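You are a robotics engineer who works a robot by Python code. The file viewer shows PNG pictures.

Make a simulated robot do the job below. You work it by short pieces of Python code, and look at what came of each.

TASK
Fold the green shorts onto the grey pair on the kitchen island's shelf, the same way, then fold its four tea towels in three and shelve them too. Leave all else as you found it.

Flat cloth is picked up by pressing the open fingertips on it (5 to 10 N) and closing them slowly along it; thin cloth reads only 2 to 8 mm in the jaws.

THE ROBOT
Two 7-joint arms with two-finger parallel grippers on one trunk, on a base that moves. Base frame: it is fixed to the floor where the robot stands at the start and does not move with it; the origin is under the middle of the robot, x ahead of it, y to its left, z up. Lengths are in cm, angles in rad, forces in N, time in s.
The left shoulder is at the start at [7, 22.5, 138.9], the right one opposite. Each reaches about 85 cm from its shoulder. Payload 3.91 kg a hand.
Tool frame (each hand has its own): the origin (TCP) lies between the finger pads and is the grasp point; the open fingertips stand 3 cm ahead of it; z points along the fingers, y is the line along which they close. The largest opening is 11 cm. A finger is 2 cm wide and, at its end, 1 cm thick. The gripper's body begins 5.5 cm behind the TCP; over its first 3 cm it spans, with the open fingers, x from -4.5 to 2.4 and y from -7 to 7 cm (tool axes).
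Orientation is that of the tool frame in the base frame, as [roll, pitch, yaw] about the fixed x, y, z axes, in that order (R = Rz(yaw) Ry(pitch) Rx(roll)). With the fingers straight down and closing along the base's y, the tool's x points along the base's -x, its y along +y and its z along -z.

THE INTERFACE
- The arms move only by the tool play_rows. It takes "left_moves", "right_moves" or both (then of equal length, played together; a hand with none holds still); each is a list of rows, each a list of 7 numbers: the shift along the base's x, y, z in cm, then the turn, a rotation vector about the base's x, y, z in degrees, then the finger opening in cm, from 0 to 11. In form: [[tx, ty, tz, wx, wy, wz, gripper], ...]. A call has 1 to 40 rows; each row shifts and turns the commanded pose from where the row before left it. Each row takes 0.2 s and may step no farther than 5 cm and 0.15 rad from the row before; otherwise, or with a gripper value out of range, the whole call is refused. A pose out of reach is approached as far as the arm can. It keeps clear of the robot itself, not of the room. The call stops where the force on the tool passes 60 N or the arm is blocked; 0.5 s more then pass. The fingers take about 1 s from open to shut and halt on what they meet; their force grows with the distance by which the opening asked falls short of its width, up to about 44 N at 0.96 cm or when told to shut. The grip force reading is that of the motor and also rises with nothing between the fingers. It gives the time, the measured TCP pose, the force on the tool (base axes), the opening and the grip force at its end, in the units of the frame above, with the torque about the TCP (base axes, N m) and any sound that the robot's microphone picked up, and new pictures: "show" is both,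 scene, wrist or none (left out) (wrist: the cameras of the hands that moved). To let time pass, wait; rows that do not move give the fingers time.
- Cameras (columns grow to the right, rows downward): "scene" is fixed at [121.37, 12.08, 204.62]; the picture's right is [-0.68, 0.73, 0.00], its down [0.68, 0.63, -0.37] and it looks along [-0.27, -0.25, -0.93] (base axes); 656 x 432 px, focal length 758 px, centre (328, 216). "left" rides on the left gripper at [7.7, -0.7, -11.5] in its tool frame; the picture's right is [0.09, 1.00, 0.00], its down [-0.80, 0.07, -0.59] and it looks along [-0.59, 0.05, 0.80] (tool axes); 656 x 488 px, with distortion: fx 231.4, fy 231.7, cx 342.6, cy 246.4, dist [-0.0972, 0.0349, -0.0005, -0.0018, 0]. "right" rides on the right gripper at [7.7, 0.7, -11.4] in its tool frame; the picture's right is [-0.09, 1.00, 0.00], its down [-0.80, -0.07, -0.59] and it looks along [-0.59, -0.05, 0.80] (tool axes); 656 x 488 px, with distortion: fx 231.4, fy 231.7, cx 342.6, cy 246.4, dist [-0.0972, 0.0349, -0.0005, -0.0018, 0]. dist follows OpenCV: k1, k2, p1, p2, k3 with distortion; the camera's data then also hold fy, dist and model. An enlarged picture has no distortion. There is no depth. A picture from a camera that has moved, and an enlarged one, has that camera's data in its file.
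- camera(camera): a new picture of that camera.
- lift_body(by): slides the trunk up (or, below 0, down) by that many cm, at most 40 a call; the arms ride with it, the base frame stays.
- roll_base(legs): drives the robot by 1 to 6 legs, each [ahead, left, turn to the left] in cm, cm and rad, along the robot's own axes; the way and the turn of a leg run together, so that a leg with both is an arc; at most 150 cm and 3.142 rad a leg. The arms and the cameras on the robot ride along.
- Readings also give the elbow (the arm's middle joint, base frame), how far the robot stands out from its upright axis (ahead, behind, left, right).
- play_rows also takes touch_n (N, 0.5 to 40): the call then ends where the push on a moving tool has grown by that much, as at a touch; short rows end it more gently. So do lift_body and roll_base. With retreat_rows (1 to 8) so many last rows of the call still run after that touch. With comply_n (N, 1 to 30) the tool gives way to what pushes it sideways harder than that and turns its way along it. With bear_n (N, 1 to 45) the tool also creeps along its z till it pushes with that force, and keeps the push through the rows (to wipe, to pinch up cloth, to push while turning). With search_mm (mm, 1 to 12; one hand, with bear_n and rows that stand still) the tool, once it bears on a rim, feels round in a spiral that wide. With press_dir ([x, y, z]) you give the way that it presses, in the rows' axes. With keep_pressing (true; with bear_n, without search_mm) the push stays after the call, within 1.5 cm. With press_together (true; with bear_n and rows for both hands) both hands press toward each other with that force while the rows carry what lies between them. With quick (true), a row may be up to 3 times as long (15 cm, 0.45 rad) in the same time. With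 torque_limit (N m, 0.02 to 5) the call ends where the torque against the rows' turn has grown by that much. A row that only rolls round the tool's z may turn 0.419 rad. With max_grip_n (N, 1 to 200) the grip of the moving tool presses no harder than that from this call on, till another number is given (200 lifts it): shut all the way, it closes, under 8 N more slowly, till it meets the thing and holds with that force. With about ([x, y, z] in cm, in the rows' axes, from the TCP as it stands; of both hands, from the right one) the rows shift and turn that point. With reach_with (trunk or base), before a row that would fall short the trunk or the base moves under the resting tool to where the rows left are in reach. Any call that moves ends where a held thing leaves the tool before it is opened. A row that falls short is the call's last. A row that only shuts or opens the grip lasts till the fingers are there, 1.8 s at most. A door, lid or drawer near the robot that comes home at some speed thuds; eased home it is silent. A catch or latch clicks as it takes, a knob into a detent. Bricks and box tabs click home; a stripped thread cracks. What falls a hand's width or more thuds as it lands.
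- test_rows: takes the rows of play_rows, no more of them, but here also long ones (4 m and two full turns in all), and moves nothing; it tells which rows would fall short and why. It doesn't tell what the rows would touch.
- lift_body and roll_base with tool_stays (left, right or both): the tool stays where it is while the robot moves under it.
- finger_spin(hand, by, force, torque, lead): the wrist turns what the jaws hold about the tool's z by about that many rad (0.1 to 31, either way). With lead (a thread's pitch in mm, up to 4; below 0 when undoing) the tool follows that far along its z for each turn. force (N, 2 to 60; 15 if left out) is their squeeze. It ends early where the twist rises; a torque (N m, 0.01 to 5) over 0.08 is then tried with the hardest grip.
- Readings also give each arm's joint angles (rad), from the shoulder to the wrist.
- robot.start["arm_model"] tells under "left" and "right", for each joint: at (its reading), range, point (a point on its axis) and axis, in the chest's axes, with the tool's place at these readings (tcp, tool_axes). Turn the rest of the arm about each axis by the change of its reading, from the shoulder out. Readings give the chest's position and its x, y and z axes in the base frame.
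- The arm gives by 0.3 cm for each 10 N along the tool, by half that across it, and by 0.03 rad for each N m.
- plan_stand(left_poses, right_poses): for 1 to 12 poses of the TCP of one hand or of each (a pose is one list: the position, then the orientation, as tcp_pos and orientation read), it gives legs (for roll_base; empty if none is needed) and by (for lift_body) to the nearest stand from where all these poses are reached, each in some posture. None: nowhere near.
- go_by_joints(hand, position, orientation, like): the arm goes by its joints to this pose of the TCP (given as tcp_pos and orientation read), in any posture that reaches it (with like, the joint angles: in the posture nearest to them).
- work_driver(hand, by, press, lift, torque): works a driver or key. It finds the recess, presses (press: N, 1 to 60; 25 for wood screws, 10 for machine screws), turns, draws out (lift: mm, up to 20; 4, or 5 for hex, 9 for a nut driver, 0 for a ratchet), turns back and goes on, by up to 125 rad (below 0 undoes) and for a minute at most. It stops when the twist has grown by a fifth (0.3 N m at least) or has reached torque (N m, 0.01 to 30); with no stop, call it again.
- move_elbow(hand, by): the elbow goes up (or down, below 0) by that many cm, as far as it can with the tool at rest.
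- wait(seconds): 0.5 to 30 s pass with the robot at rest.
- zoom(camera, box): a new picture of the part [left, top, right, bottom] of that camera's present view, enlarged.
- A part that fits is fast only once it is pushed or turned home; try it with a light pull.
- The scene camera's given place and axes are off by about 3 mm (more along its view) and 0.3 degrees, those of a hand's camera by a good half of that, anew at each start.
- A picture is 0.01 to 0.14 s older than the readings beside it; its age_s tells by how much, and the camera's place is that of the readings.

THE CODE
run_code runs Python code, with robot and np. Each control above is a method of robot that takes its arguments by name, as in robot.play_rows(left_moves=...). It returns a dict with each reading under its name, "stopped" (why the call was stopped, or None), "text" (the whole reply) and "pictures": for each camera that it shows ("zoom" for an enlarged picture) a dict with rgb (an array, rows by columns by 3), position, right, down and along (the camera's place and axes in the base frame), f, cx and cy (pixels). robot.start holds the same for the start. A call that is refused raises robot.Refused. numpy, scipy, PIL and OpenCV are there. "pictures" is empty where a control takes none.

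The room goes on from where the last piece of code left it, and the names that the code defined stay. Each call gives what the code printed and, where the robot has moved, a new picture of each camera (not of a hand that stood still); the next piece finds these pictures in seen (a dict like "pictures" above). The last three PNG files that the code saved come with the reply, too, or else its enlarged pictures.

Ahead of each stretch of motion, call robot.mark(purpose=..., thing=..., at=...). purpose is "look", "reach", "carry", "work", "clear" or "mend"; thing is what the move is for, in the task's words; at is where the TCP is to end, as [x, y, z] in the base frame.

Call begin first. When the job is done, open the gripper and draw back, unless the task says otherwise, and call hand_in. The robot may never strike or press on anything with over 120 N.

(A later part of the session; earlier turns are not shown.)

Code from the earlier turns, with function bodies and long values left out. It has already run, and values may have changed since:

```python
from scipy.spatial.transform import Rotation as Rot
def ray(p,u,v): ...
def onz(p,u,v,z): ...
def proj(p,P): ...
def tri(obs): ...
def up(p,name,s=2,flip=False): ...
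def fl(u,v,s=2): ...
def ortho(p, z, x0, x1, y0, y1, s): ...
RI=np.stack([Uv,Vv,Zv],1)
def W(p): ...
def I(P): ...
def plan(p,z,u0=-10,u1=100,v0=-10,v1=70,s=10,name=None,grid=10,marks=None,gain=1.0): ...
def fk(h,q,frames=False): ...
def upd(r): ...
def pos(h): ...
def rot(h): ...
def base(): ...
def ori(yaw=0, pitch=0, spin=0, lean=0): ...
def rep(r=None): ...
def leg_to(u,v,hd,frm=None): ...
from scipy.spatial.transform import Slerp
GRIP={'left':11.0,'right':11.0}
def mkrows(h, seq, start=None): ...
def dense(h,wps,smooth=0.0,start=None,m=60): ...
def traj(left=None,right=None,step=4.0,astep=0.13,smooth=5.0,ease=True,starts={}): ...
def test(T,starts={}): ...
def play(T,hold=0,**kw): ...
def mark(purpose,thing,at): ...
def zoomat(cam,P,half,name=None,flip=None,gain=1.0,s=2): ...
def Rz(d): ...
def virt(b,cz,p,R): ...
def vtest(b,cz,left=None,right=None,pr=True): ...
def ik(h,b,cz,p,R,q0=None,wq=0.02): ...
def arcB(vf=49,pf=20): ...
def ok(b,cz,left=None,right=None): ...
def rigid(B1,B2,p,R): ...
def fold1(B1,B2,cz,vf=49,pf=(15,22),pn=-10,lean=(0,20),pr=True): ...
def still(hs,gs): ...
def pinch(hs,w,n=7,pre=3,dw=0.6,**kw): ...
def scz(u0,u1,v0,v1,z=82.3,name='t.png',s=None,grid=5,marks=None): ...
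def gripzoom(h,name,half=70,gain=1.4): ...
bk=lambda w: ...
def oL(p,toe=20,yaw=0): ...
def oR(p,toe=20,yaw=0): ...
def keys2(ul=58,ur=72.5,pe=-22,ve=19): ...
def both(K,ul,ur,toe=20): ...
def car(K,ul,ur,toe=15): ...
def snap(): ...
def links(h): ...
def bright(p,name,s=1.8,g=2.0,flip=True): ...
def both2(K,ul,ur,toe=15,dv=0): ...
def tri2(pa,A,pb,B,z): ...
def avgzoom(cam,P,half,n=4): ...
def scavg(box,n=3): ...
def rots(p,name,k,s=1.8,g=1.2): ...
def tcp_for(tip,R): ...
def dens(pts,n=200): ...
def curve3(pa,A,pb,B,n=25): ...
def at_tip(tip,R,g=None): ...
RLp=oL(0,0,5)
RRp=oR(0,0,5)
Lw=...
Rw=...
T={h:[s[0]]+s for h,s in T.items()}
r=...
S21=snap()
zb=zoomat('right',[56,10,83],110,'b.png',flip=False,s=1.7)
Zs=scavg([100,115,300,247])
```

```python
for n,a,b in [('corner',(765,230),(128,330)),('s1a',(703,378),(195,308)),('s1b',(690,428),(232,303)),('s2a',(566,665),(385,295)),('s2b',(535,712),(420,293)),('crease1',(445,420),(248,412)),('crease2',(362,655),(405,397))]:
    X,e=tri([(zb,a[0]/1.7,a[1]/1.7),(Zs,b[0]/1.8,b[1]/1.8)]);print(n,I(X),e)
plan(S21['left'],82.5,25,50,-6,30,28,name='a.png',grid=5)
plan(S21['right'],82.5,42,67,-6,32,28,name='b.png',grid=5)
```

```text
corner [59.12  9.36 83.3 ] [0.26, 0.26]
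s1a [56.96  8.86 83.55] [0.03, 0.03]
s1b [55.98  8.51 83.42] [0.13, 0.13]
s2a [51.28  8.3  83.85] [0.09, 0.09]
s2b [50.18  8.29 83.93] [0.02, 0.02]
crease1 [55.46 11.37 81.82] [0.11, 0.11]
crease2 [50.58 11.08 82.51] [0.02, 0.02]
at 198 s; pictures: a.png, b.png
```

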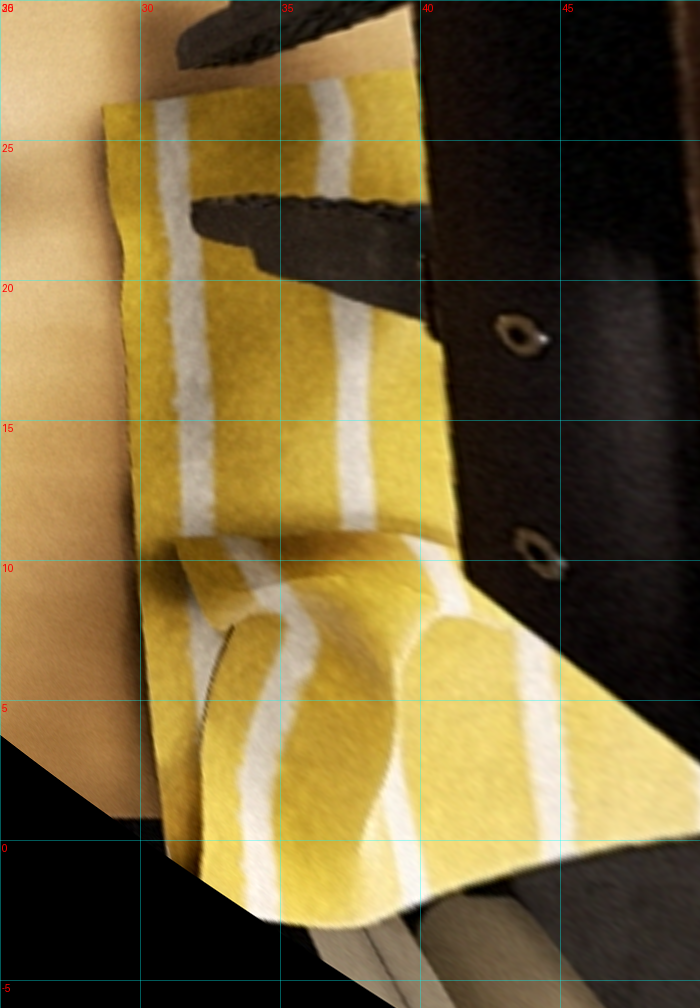

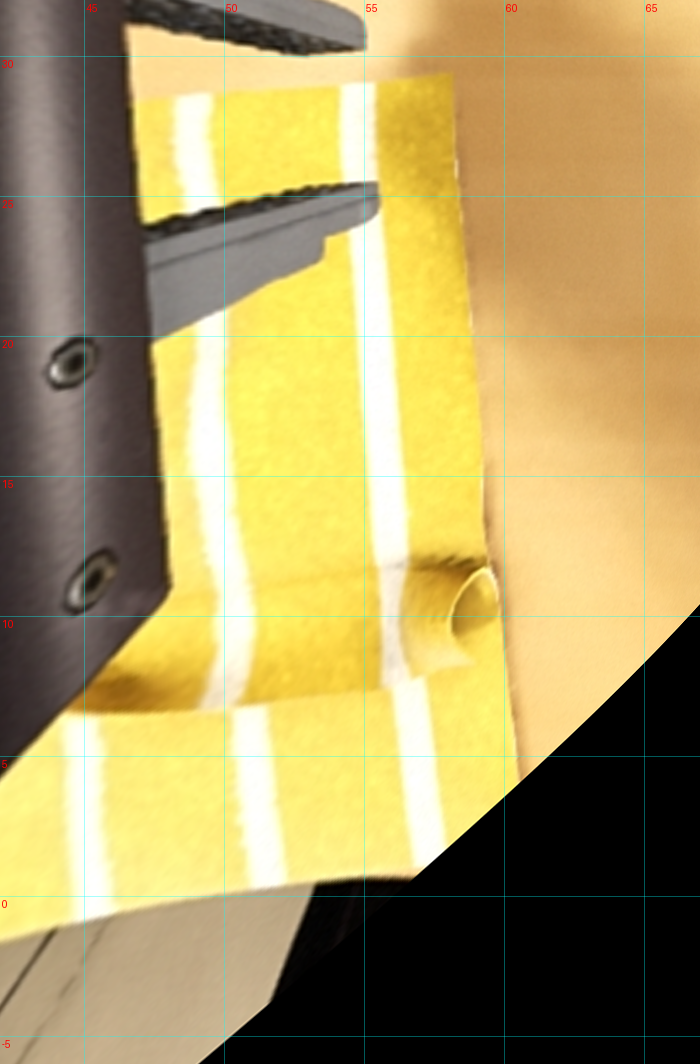

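```python
mark('mend','yellow tea towel: brush the hem flat',[55.5,16,85.7])
Lw=[at_tip([36,12,89],oL(8,0,5),1.5),at_tip([36.5,2.5,86.5],oL(12,0,5),0),at_tip([36.2,3.5,83.0],oL(12,0,5),0),at_tip([32.8,13.5,82.9],oL(8,0,5),0),at_tip([31.5,19,86],oL(3,0,5),2),at_tip([30.7,25.4,85],oL(0,0,5),2.8)]
Rw=[at_tip([55.5,14,89],oR(8,0,5),1.5),at_tip([55.7,4,86.5],oR(12,0,5),0),at_tip([55.7,5,82.9],oR(12,0,5),0),at_tip([55.2,16.3,82.85],oR(8,0,5),0),at_tip([55.8,22,86],oR(3,0,5),2),at_tip([56.4,28.2,85],oR(0,0,5),2.8)]
T1=traj(left=Lw[:3],right=Rw[:3],step=4,smooth=3)
T2=traj(left=Lw[3:4],right=Rw[3:4],step=1.8,starts={h:T1[h][-1] for h in T1})
T3=traj(left=Lw[4:],right=Rw[4:],step=3,smooth=3,starts={h:T2[h][-1] for h in T2})
T={h:T1[h]+T2[h]+T3[h] for h in T1};r=test(T)
if 'every' in r['text']:
    r=play(T);rep(r)
    S22=snap()
    plan(S22['left'],82.5,25,50,-6,32,26,name='a.png',grid=5)
    plan(S22['right'],82.5,42,67,-6,32,26,name='b.png',grid=5)
    scz(22,72,-8,38)
```

```text
TEST every row is in reach
stopped: None
left [30.72 25.45 87.92] z [-0. -0. -1.] y [-0.09  1.   -0.  ] F [ 0.3  -0.26  0.7 ] w 2.63 g 0.0 elb [ 21.08   2.05 129.8 ] q [1.328, 0.122, -2.169, 0.717, -0.955, 0.272, 0.843]
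right [56.46 28.18 87.92] z [ 0.   -0.01 -1.  ] y [ 0.09 -1.    0.01] F [-1.47  0.59 -1.2 ] w 2.9 g 0.2 elb [ 61.16   0.17 126.  ] q [1.203, -0.19, -2.464, 0.209, -0.92, 0.634, 0.71]
base [ 45.3  -33.67   0.18] chest z 138.02 t 203.8
at 204 s; pictures: scene, right, left, a.png, b.png, t.png
```

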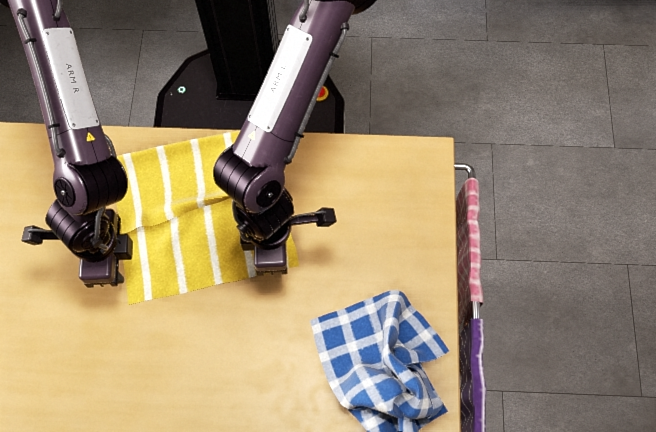

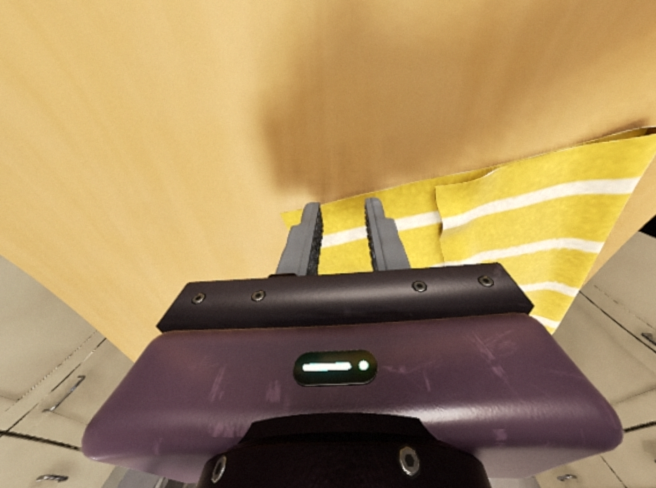

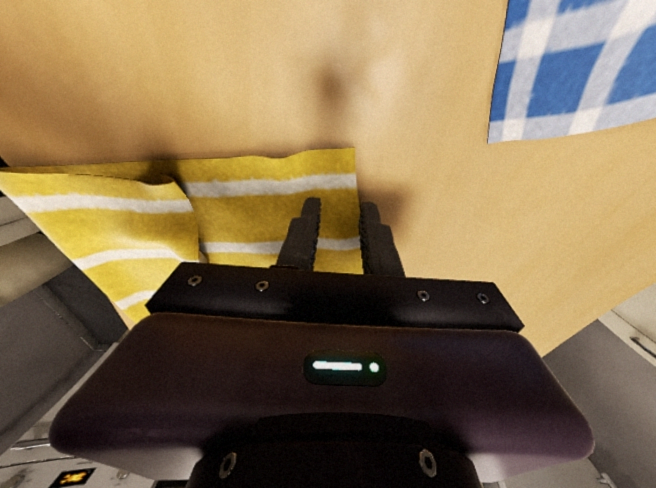

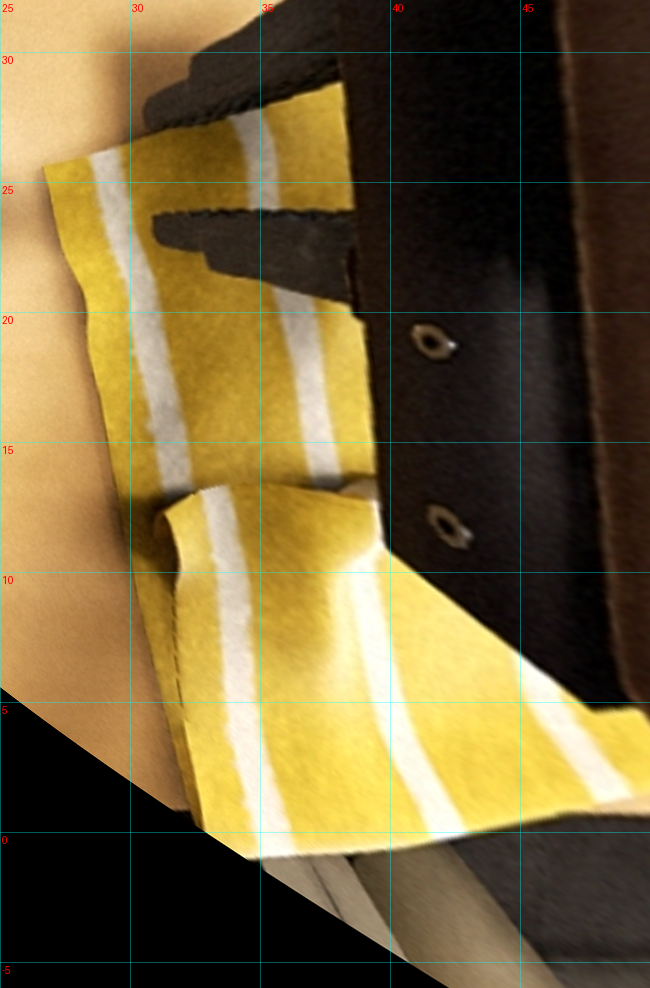

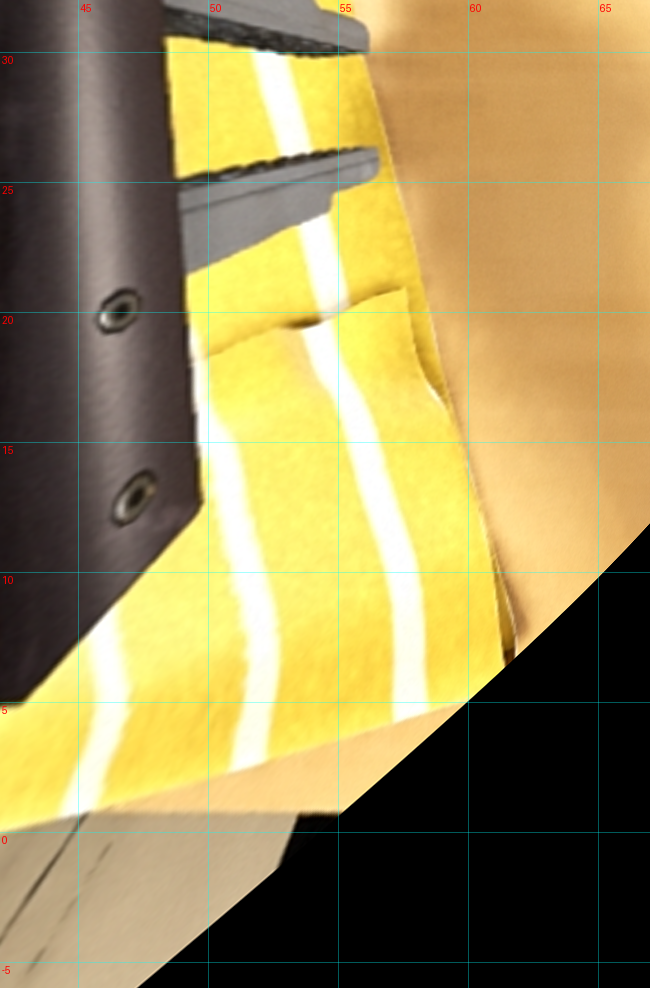

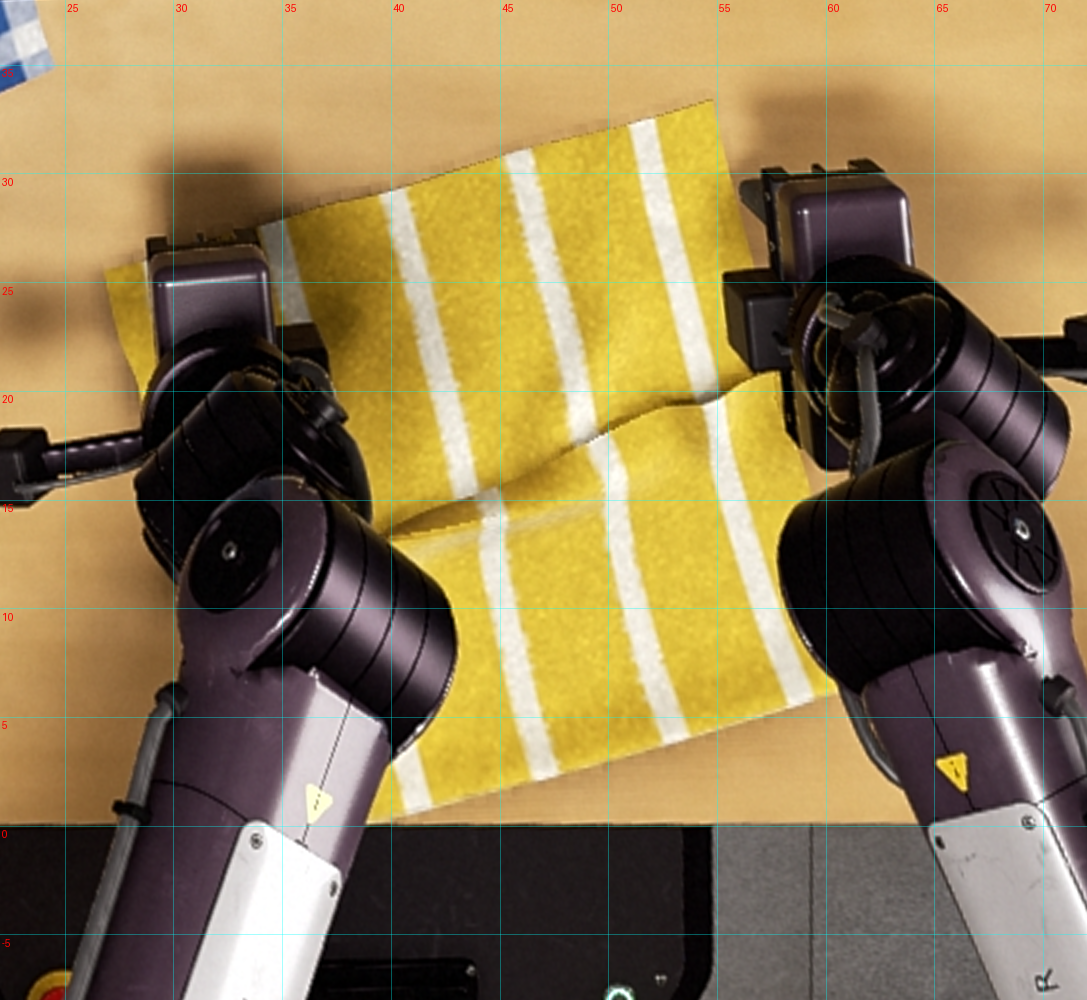

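```python
def press_slide(A,B,RA,RB=None,n=4,pre=3,step=1.3,z=82.55,approach=True):
    # A,B: dict hand -> fingertip (u,v) at the start and the end
    RB=RB or RA
    if approach:
        T=traj(**{h:[at_tip([*A[h],z+3],RA[h],0),at_tip([*A[h],z],RA[h],0)] for h in A},step=3.5,smooth=3);r=test(T)
        if 'every' not in r['text']: return None
        play(T)
    m=max(np.linalg.norm(np.subtract(B[h],A[h])) for h in A);k=int(np.ceil(m/step))+1
    w=np.ones(k);w[0]=w[-1]=.5;s=np.cumsum(w)/w.sum();rows={}
    for h in A:
        p0,Ra=pos(h),rot(h);sl=Slerp([0,1],Rot.from_matrix([Ra,RB[h]]))
        t0=p0+3*Ra[:,2];t1=np.array([*B[h],t0[2]])
        seq=[(p0,Ra,0)]*pre+[(tcp_for(t0+(t1-t0)*x,sl(min(x,1)).as_matrix()),sl(min(x,1)).as_matrix(),0) for x in s]
        rows[h+'_moves']=mkrows(h,seq+[seq[-1]])
    return upd(robot.play_rows(**rows,bear_n=n,press_dir=[0,0,-1]))
mark('mend','yellow tea towel: slide it square',[57.4,8.4,85.3])
r=press_slide({'left':(39,11.5),'right':(56,17)},{'left':(39.5,7.6),'right':(57.4,8.4)},{'left':oL(0,8,12),'right':oR(0,8,12)},{'left':oL(0,8,0),'right':oR(0,8,0)},z=82.75);rep(r)
scz(22,72,-8,38);
```

```text
TEST every row is in reach
stopped: None
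left [39.18  7.52 85.32] z [ 0.14 -0.   -0.99] y [ 0.01  1.   -0.  ] F [-0.81 -0.49  2.1 ] w 0.0 g 33.8 elb [ 13.77   0.27 128.9 ] q [1.279, 0.374, -2.105, 1.504, -0.787, -0.171, 1.091]
right [57.84  8.5  85.37] z [-0.14 -0.   -0.99] y [ 0. -1. -0.] F [0.13 0.15 5.2 ] w 0.0 g 34.1 elb [ 83.45  -3.61 126.  ] q [1.103, 0.6, -1.826, 1.518, -0.908, -0.265, 0.833]
base [ 45.3  -33.67   0.18] chest z 138.1 t 209.0
at 209 s; pictures: scene, right, left, t.png
```

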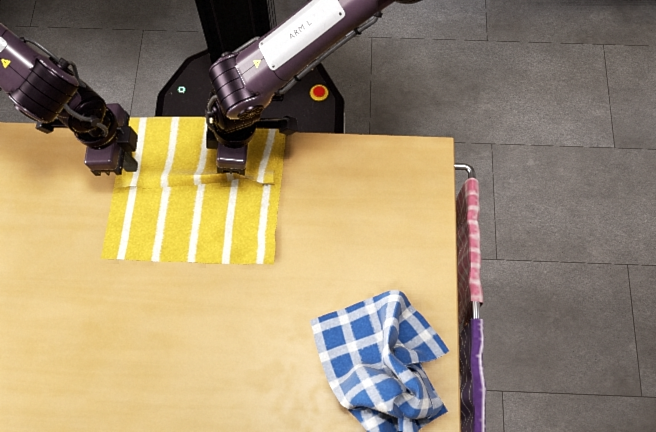

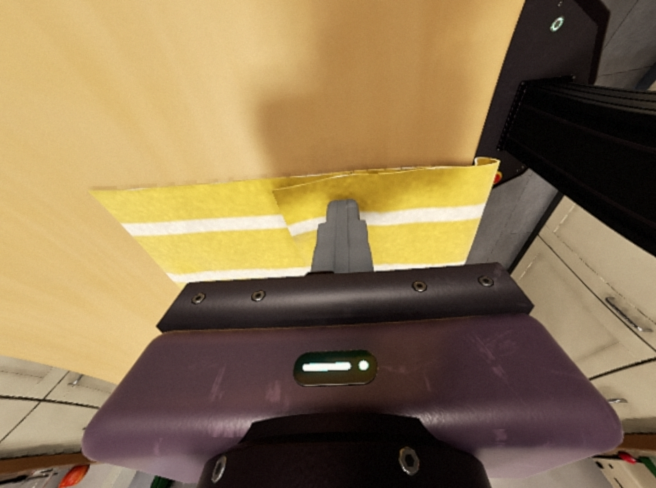

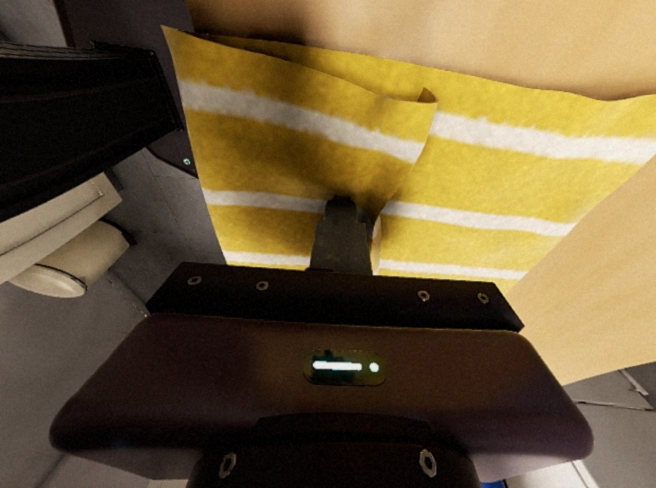

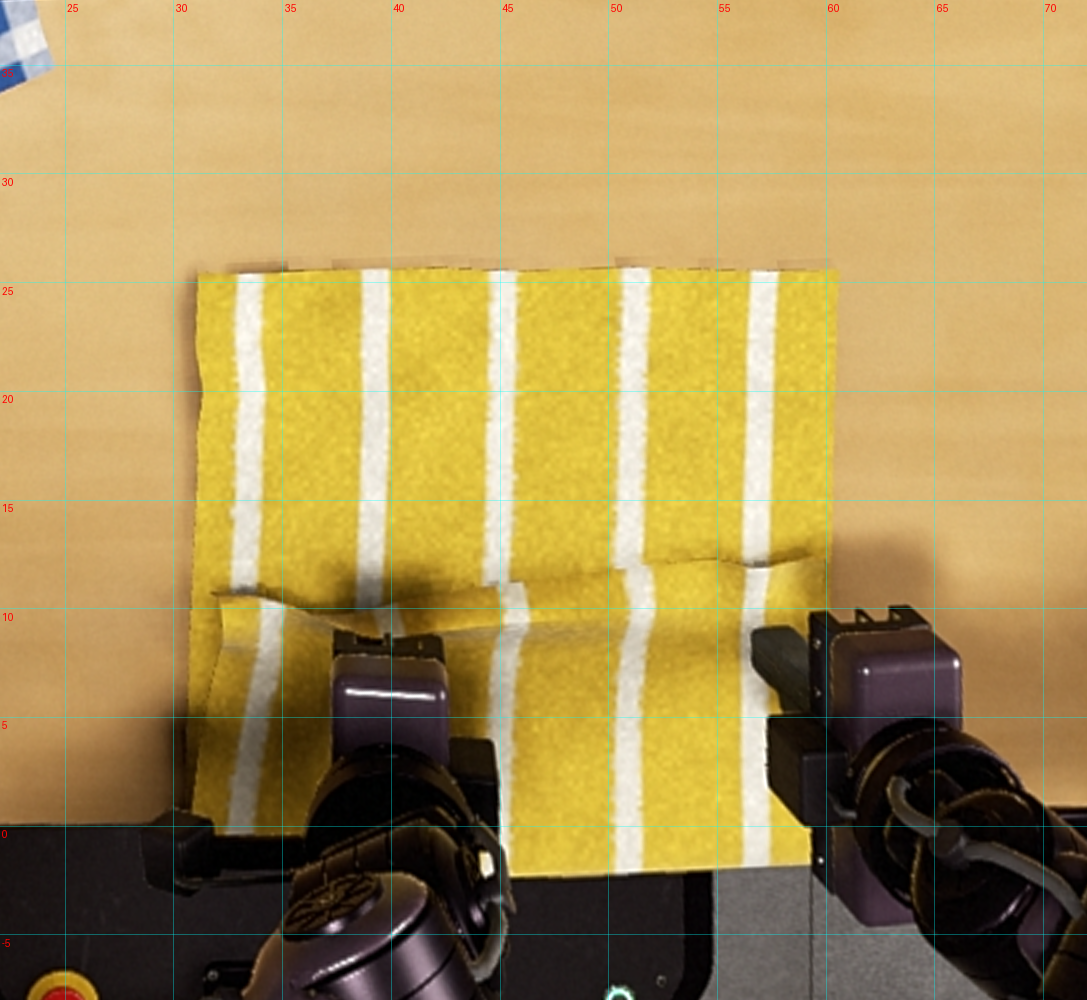

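```python
def pinch2(inn,w,n=6,pre=3,dw=0.5):
    # inn: dict hand -> unit (u,v) from the hem into the cloth; the inner finger stays, the outer one sweeps
    gs=list(np.arange(w-dw,0.45,-dw))+[0,0,0];rows={}
    for h,d in inn.items():
        d=RI@np.array([*d,0.]);R=[[0,0,0,0,0,0,float(w)]]*pre;g0=w
        for g in gs:
            s=max((g0-max(g,0.2))/2,0)*.8+.003;R.append([*map(float,d*s),0,0,0,float(g)]);g0=max(g,0.2)
        rows[h+'_moves']=R;GRIP[h]=0
    return upd(robot.play_rows(**rows,bear_n=n,press_dir=[0,0,-1]))
r=press_slide({'left':(39.6,7.5),'right':(57.4,8.5)},{'left':(39.6,6.7),'right':(57.4,7.1)},{'left':rot('left'),'right':rot('right')},pre=0,approach=False)
mark('reach','yellow tea towel: far corners',[58.7,23.3,85.2])
HVL,HVR=24.6,24.2
Lw=[at_tip([38.5,8.5,86],oL(0,6),0),at_tip([33.3,21,87],oL(-1.5,0),2.9),at_tip([32.9,HVL-0.85,84],oL(-1.5,0),2.9)]
Rw=[at_tip([57.6,9,86],oR(0,6),0),at_tip([58.6,21,87],oR(-1.5,0),2.9),at_tip([58.7,HVR-0.85,84],oR(-1.5,0),2.9)]
T=traj(left=Lw,right=Rw,step=3.5,smooth=3);r=test(T)
if 'every' in r['text']:
    r=play(T);rep(r)
    S23=snap()
    plan(S23['left'],82.2,25,45,-6,32,26,name='a.png',grid=5)
    plan(S23['right'],82.2,47,67,-6,32,26,name='b.png',grid=5)
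```

```text
TEST every row is in reach
stopped: None
left [32.82 23.75 86.82] z [ 0.01 -0.03 -1.  ] y [-0.01  1.   -0.03] F [-0.19  0.55  0.9 ] w 2.8 g 0.1 elb [ 22.02   1.91 129.1 ] q [1.3, 0.089, -2.166, 0.712, -0.958, 0.278, 0.785]
right [58.74 23.26 86.75] z [-0.   -0.03 -1.  ] y [-0.   -1.    0.03] F [-0.17  0.41  0.6 ] w 2.84 g 0.0 elb [ 70.95   1.15 126.8 ] q [1.197, 0.159, -1.826, 0.688, -1.108, 0.01, 0.583]
base [ 45.3  -33.67   0.18] chest z 138.13 t 212.9
at 213 s; pictures: scene, right, left, a.png, b.png
```

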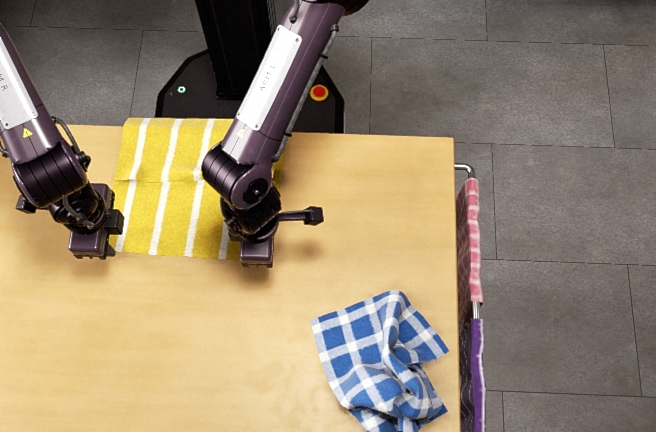

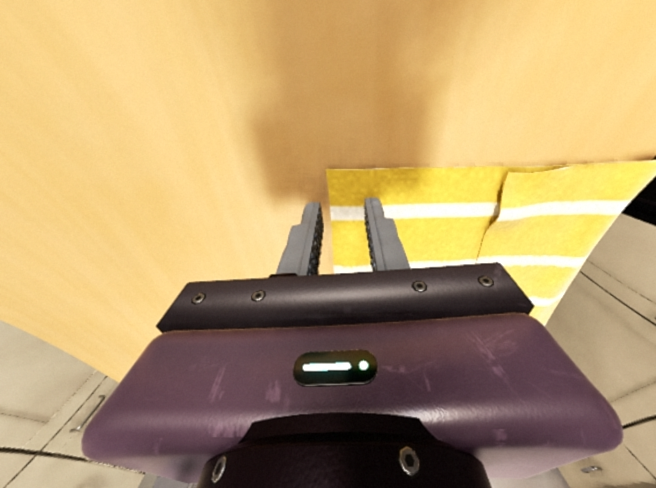

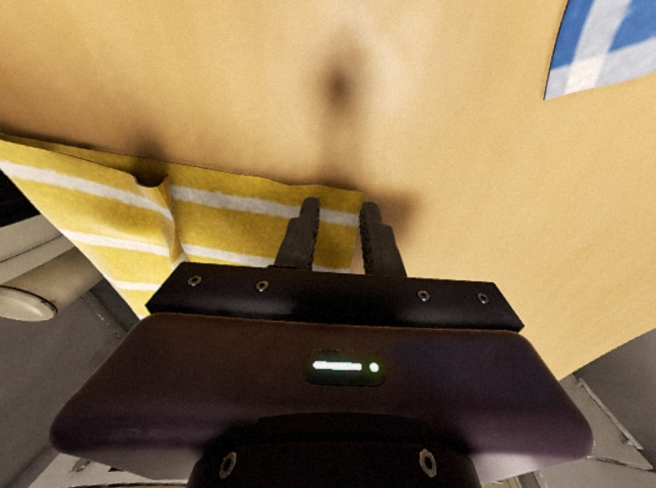

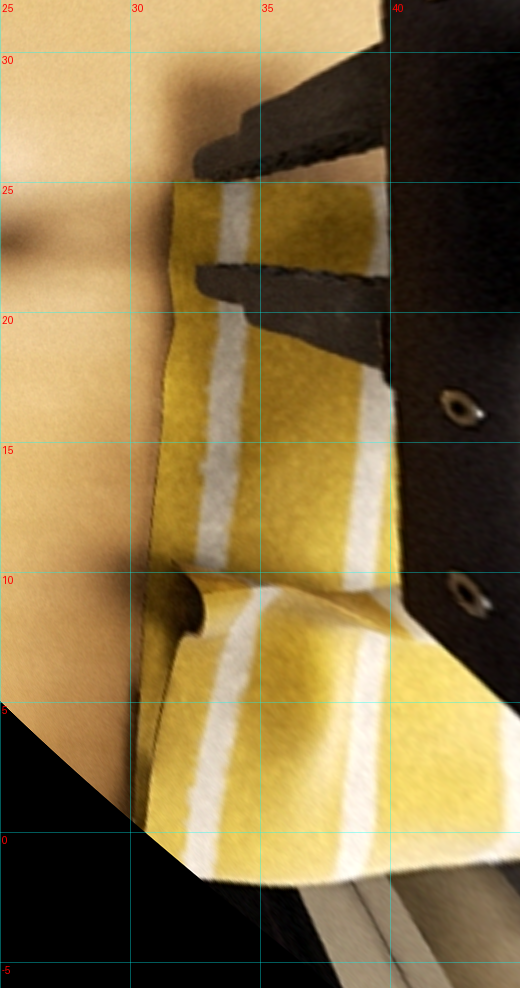

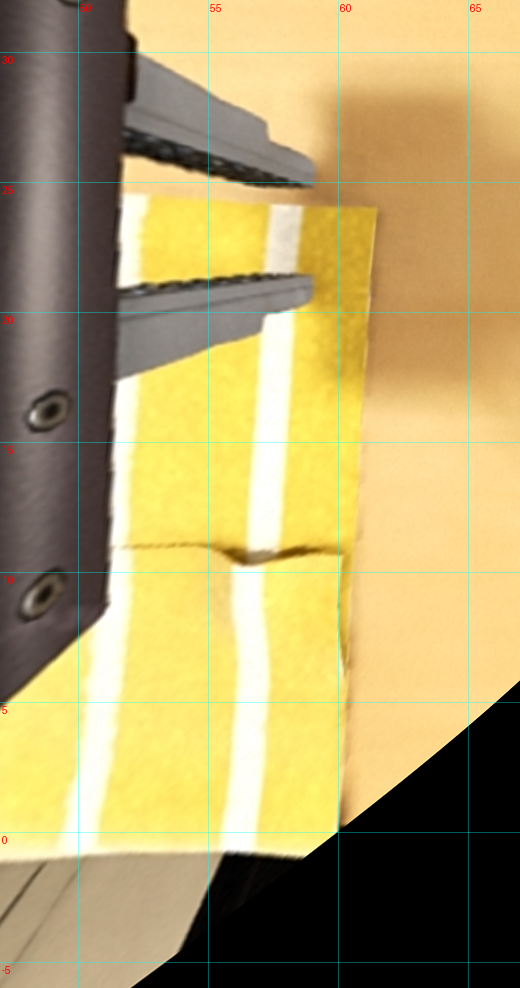

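```python
T=traj(left=[at_tip([33.4,24.15,82.5],oL(-1.5,0,-2),2.9)],right=[at_tip([59.6,23.25,82.5],oR(-1.5,0,-2),2.9)],step=2)
r=play(T)
r=pinch2({'left':(0,-1),'right':(0,-1)},2.9);rep(r)
gripzoom('left','a.png',70);gripzoom('right','b.png',70);scz(22,72,-8,38);
```

```text
stopped: None
left [33.46 23.12 85.2 ] z [-0.   -0.02 -1.  ] y [ 0.04  1.   -0.02] F [ 1.29 -1.1   5.5 ] w 0.1 g 0.1 elb [ 23.04   1.56 128.  ] q [1.264, 0.058, -2.185, 0.679, -0.93, 0.26, 0.757]
right [59.55 22.36 85.16] z [ 0.   -0.03 -1.  ] y [-0.04 -1.    0.03] F [-1.25  2.38  5.2 ] w 0.35 g 10.5 elb [ 71.48   0.7  125.8 ] q [1.162, 0.176, -1.819, 0.691, -1.08, -0.014, 0.6]
base [ 45.3  -33.67   0.18] chest z 138.14 t 216.1
at 216 s; pictures: scene, right, left, a.png, b.png, t.png
```

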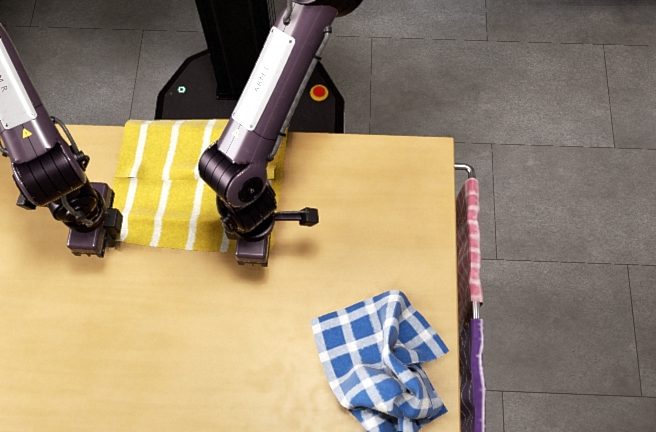

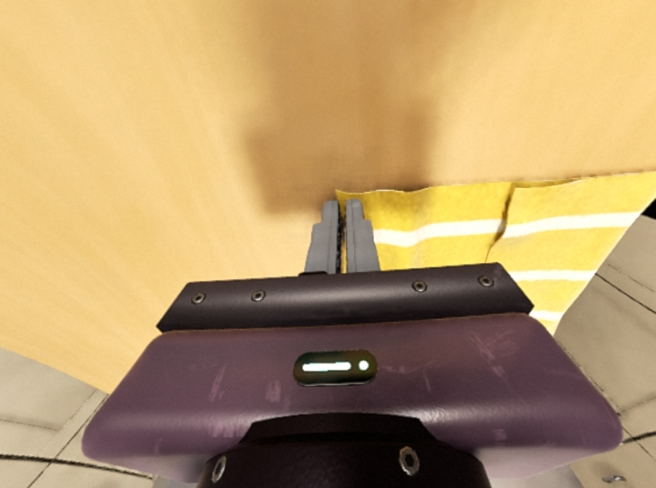

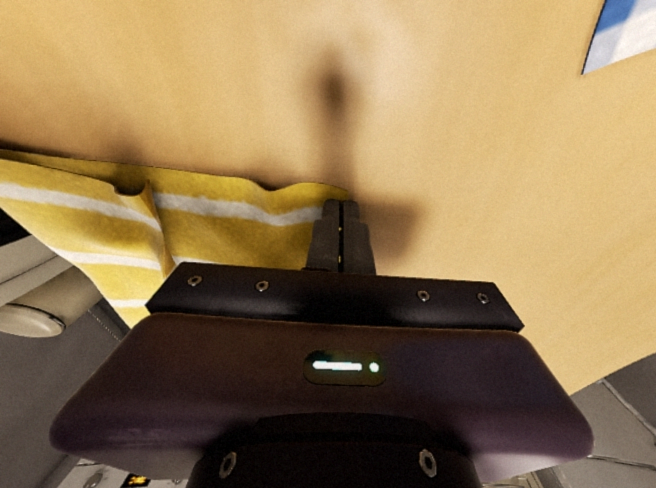

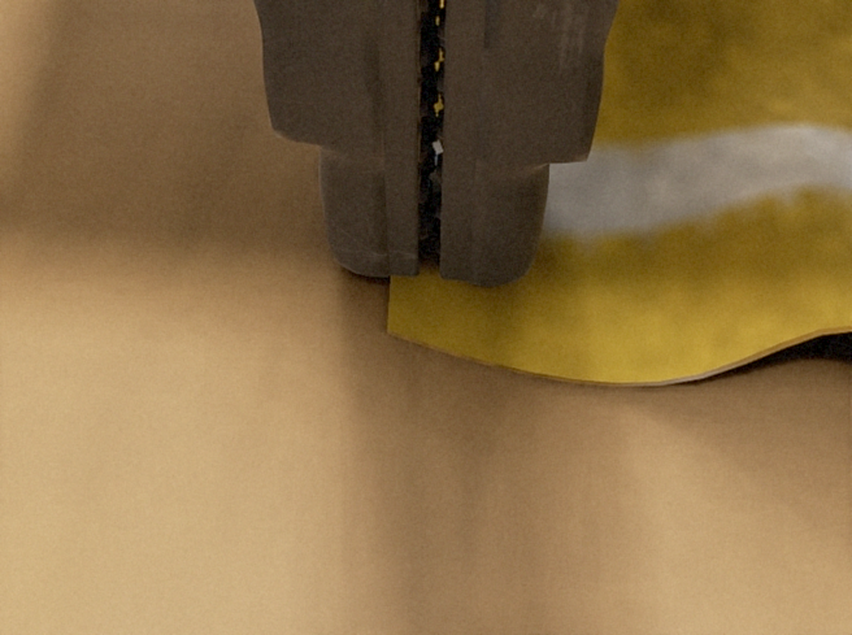

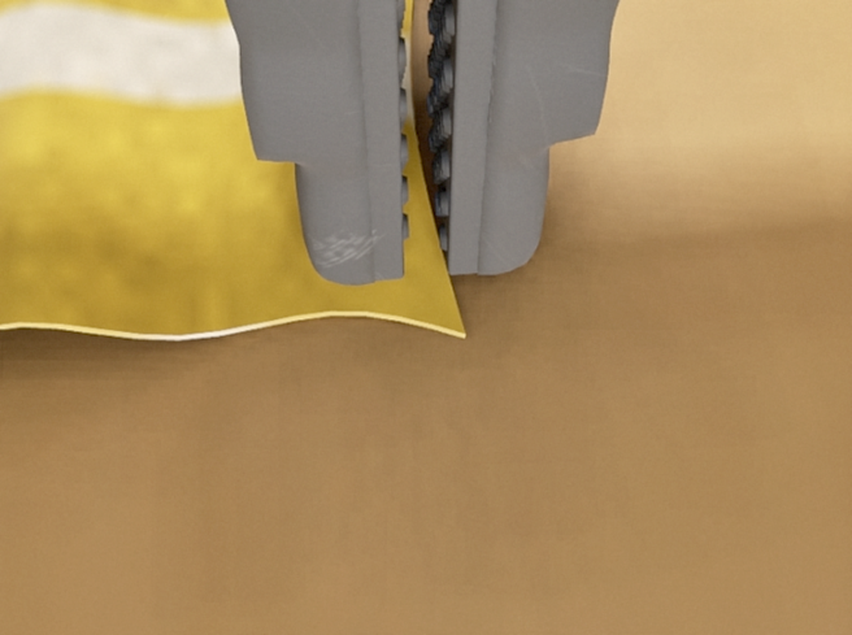

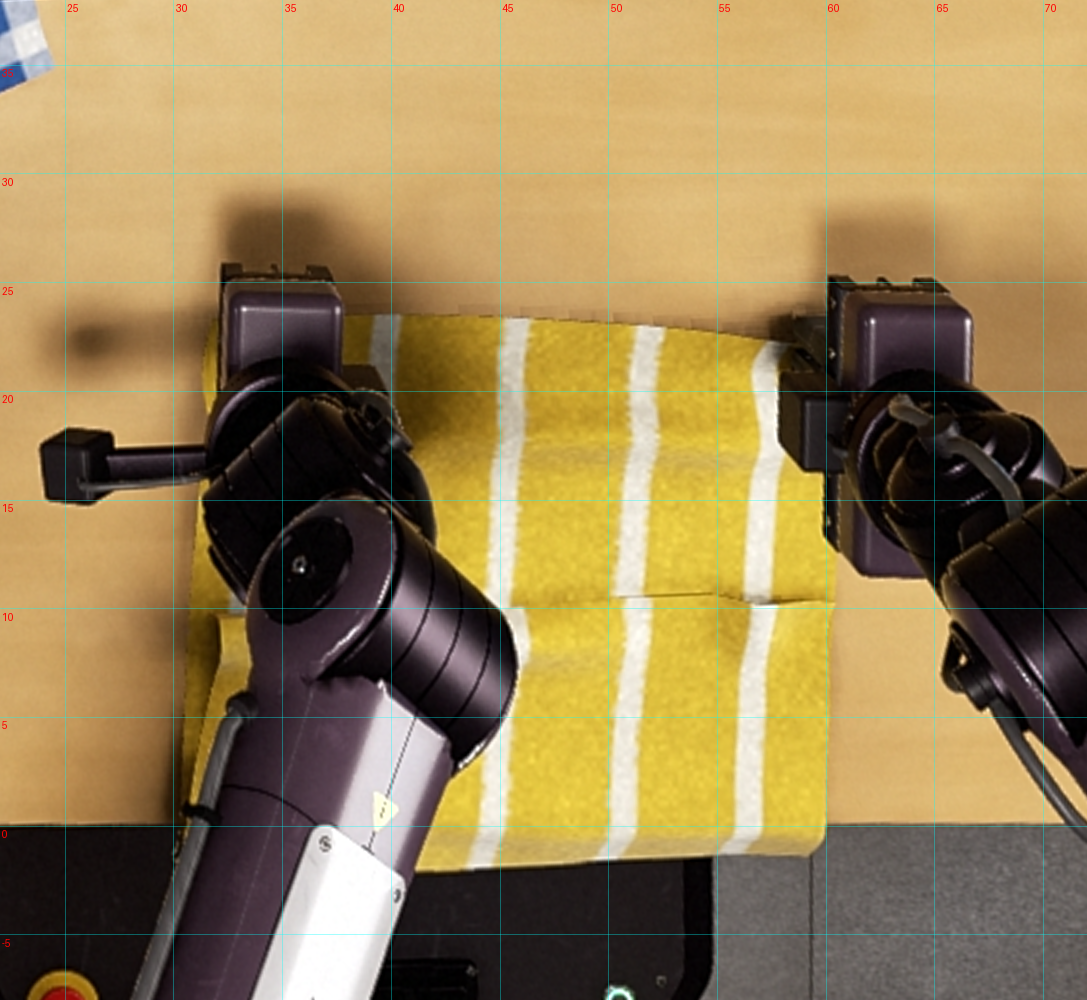

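```python
mark('mend','yellow tea towel: pinch the far corners again',[59.5,22,85.2])
T=traj(left=[at_tip([33.5,23.1,83.2],oL(0,0,-2),0.6),at_tip([33.5,22.9,83.8],oL(0.5,0,-2),3.4)],right=[at_tip([59.5,22.3,83.2],oR(0,0,-2),0.6),at_tip([59.5,22,83.8],oR(0.5,0,-2),3.4)],step=1.2,smooth=0)
r=play(T,hold=0);rep(r)
S23=snap()
plan(S23['left'],82.2,25,45,-6,32,26,name='a.png',grid=5)
plan(S23['right'],82.2,47,67,-6,32,26,name='b.png',grid=5)
```

```text
stopped: None
left [33.51 22.82 86.67] z [-0.  0. -1.] y [0.03 1.   0.  ] F [-0.52 -0.61  0.5 ] w 3.38 g 0.0 elb [ 20.88   1.96 129.4 ] q [1.312, 0.129, -2.143, 0.829, -0.941, 0.18, 0.799]
right [59.56 21.85 86.51] z [ 0.    0.01 -1.  ] y [-0.04 -1.   -0.01] F [-0.7   0.73 -1.7 ] w 3.35 g 0.0 elb [ 74.4    0.57 126.7 ] q [1.183, 0.276, -1.789, 0.881, -1.075, -0.098, 0.667]
base [ 45.3  -33.67   0.18] chest z 138.13 t 217.5
at 217 s; pictures: scene, right, left, a.png, b.png
```

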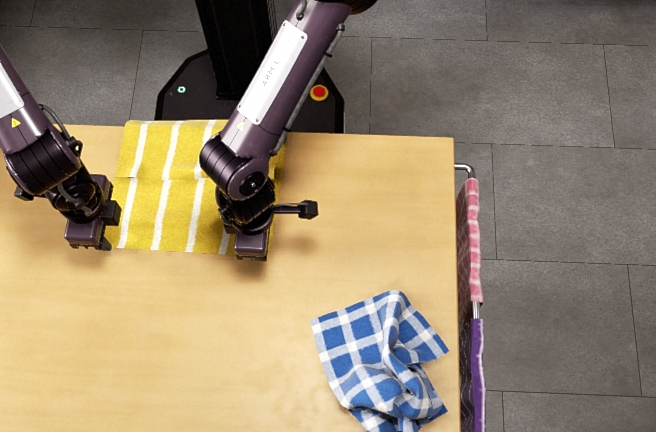

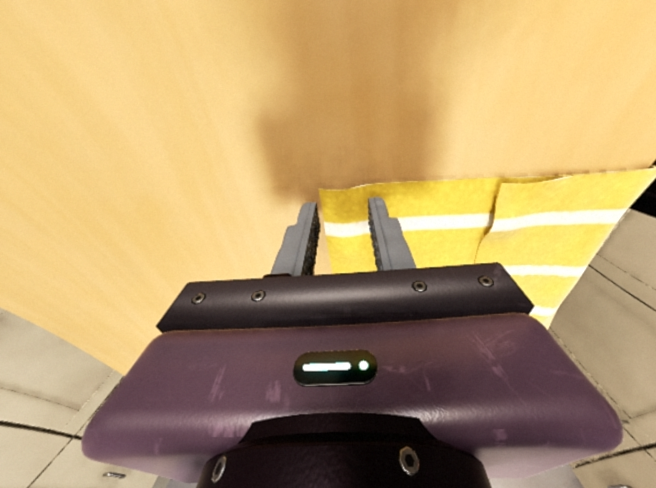

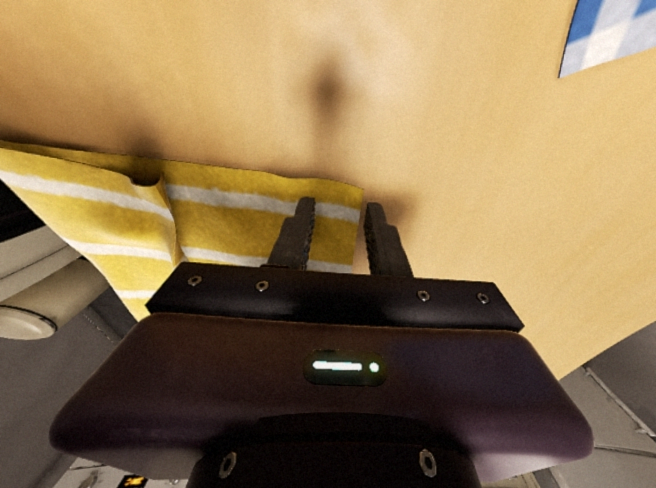

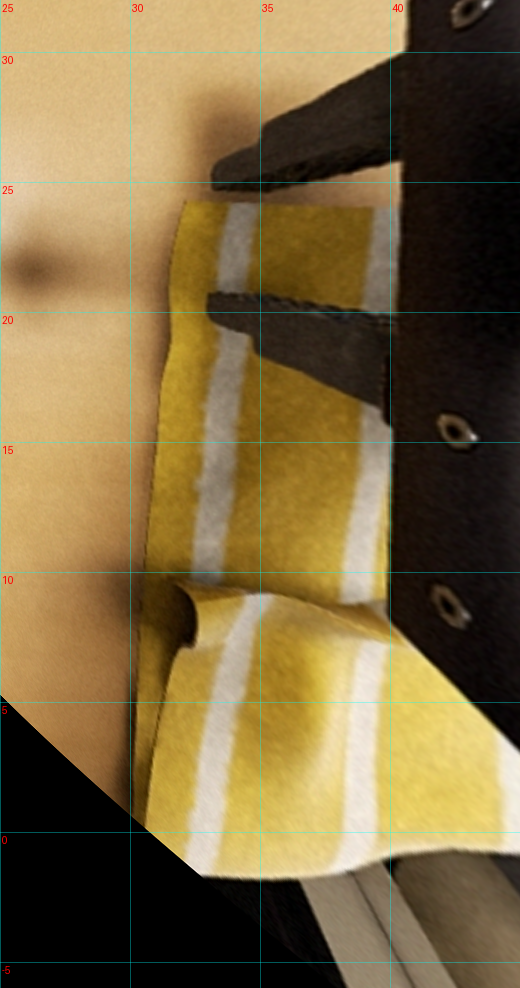

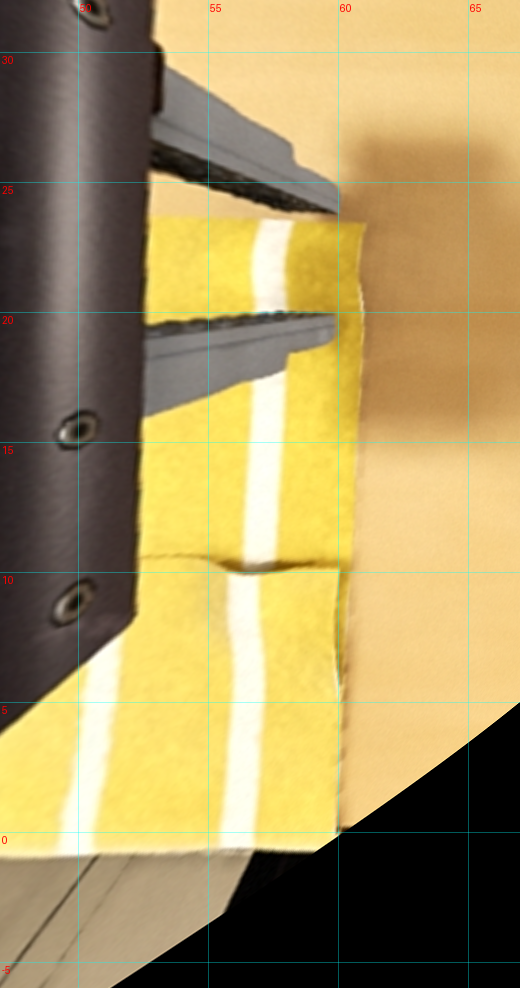

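```python
def pinch3(hs,w,n=7,pre=3,dw=0.45,comp=None):
    gs=list(np.arange(w-dw,0.45,-dw))+[0,0,0,0];rows={}
    for h in hs:
        d=RI@np.array([*(comp[h] if comp else (0,-0.05)),0.]);R=[[0,0,0,0,0,0,float(w)]]*pre;g0=w
        for g in gs:
            s=max((g0-max(g,0.2))/2,0);R.append([*map(float,d*s+.004*d/np.linalg.norm(d)),0,0,0,float(g)]);g0=max(g,0.2)
        rows[h+'_moves']=R;GRIP[h]=0
    return upd(robot.play_rows(**rows,bear_n=n,press_dir=[0,0,-1]))
T=traj(left=[at_tip([33.6,23.05,82.5],oL(0.7,0,-2),3.4)],right=[at_tip([59.2,22.3,82.5],oR(0.7,0,-2),3.4)],step=2)
r=play(T)
r=pinch3(['left','right'],3.4);rep(r)
gripzoom('left','a.png',70);gripzoom('right','b.png',70);scz(22,72,-8,38);
```

```text
stopped: None
left [33.56 22.99 85.21] z [-0.    0.02 -1.  ] y [0.03 1.   0.02] F [-0.89 -0.42  7.7 ] w 0.23 g 36.1 elb [ 21.61   1.59 128.3 ] q [1.271, 0.103, -2.15, 0.764, -0.909, 0.176, 0.782]
right [59.15 22.2  85.18] z [-0.    0.01 -1.  ] y [-0.03 -1.   -0.01] F [0.68 0.34 6.6 ] w 0.14 g 41.7 elb [ 72.69   0.58 125.8 ] q [1.157, 0.22, -1.799, 0.777, -1.049, -0.07, 0.62]
base [ 45.3  -33.67   0.18] chest z 138.14 t 223.5
at 224 s; pictures: scene, right, left, a.png, b.png, t.png
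```

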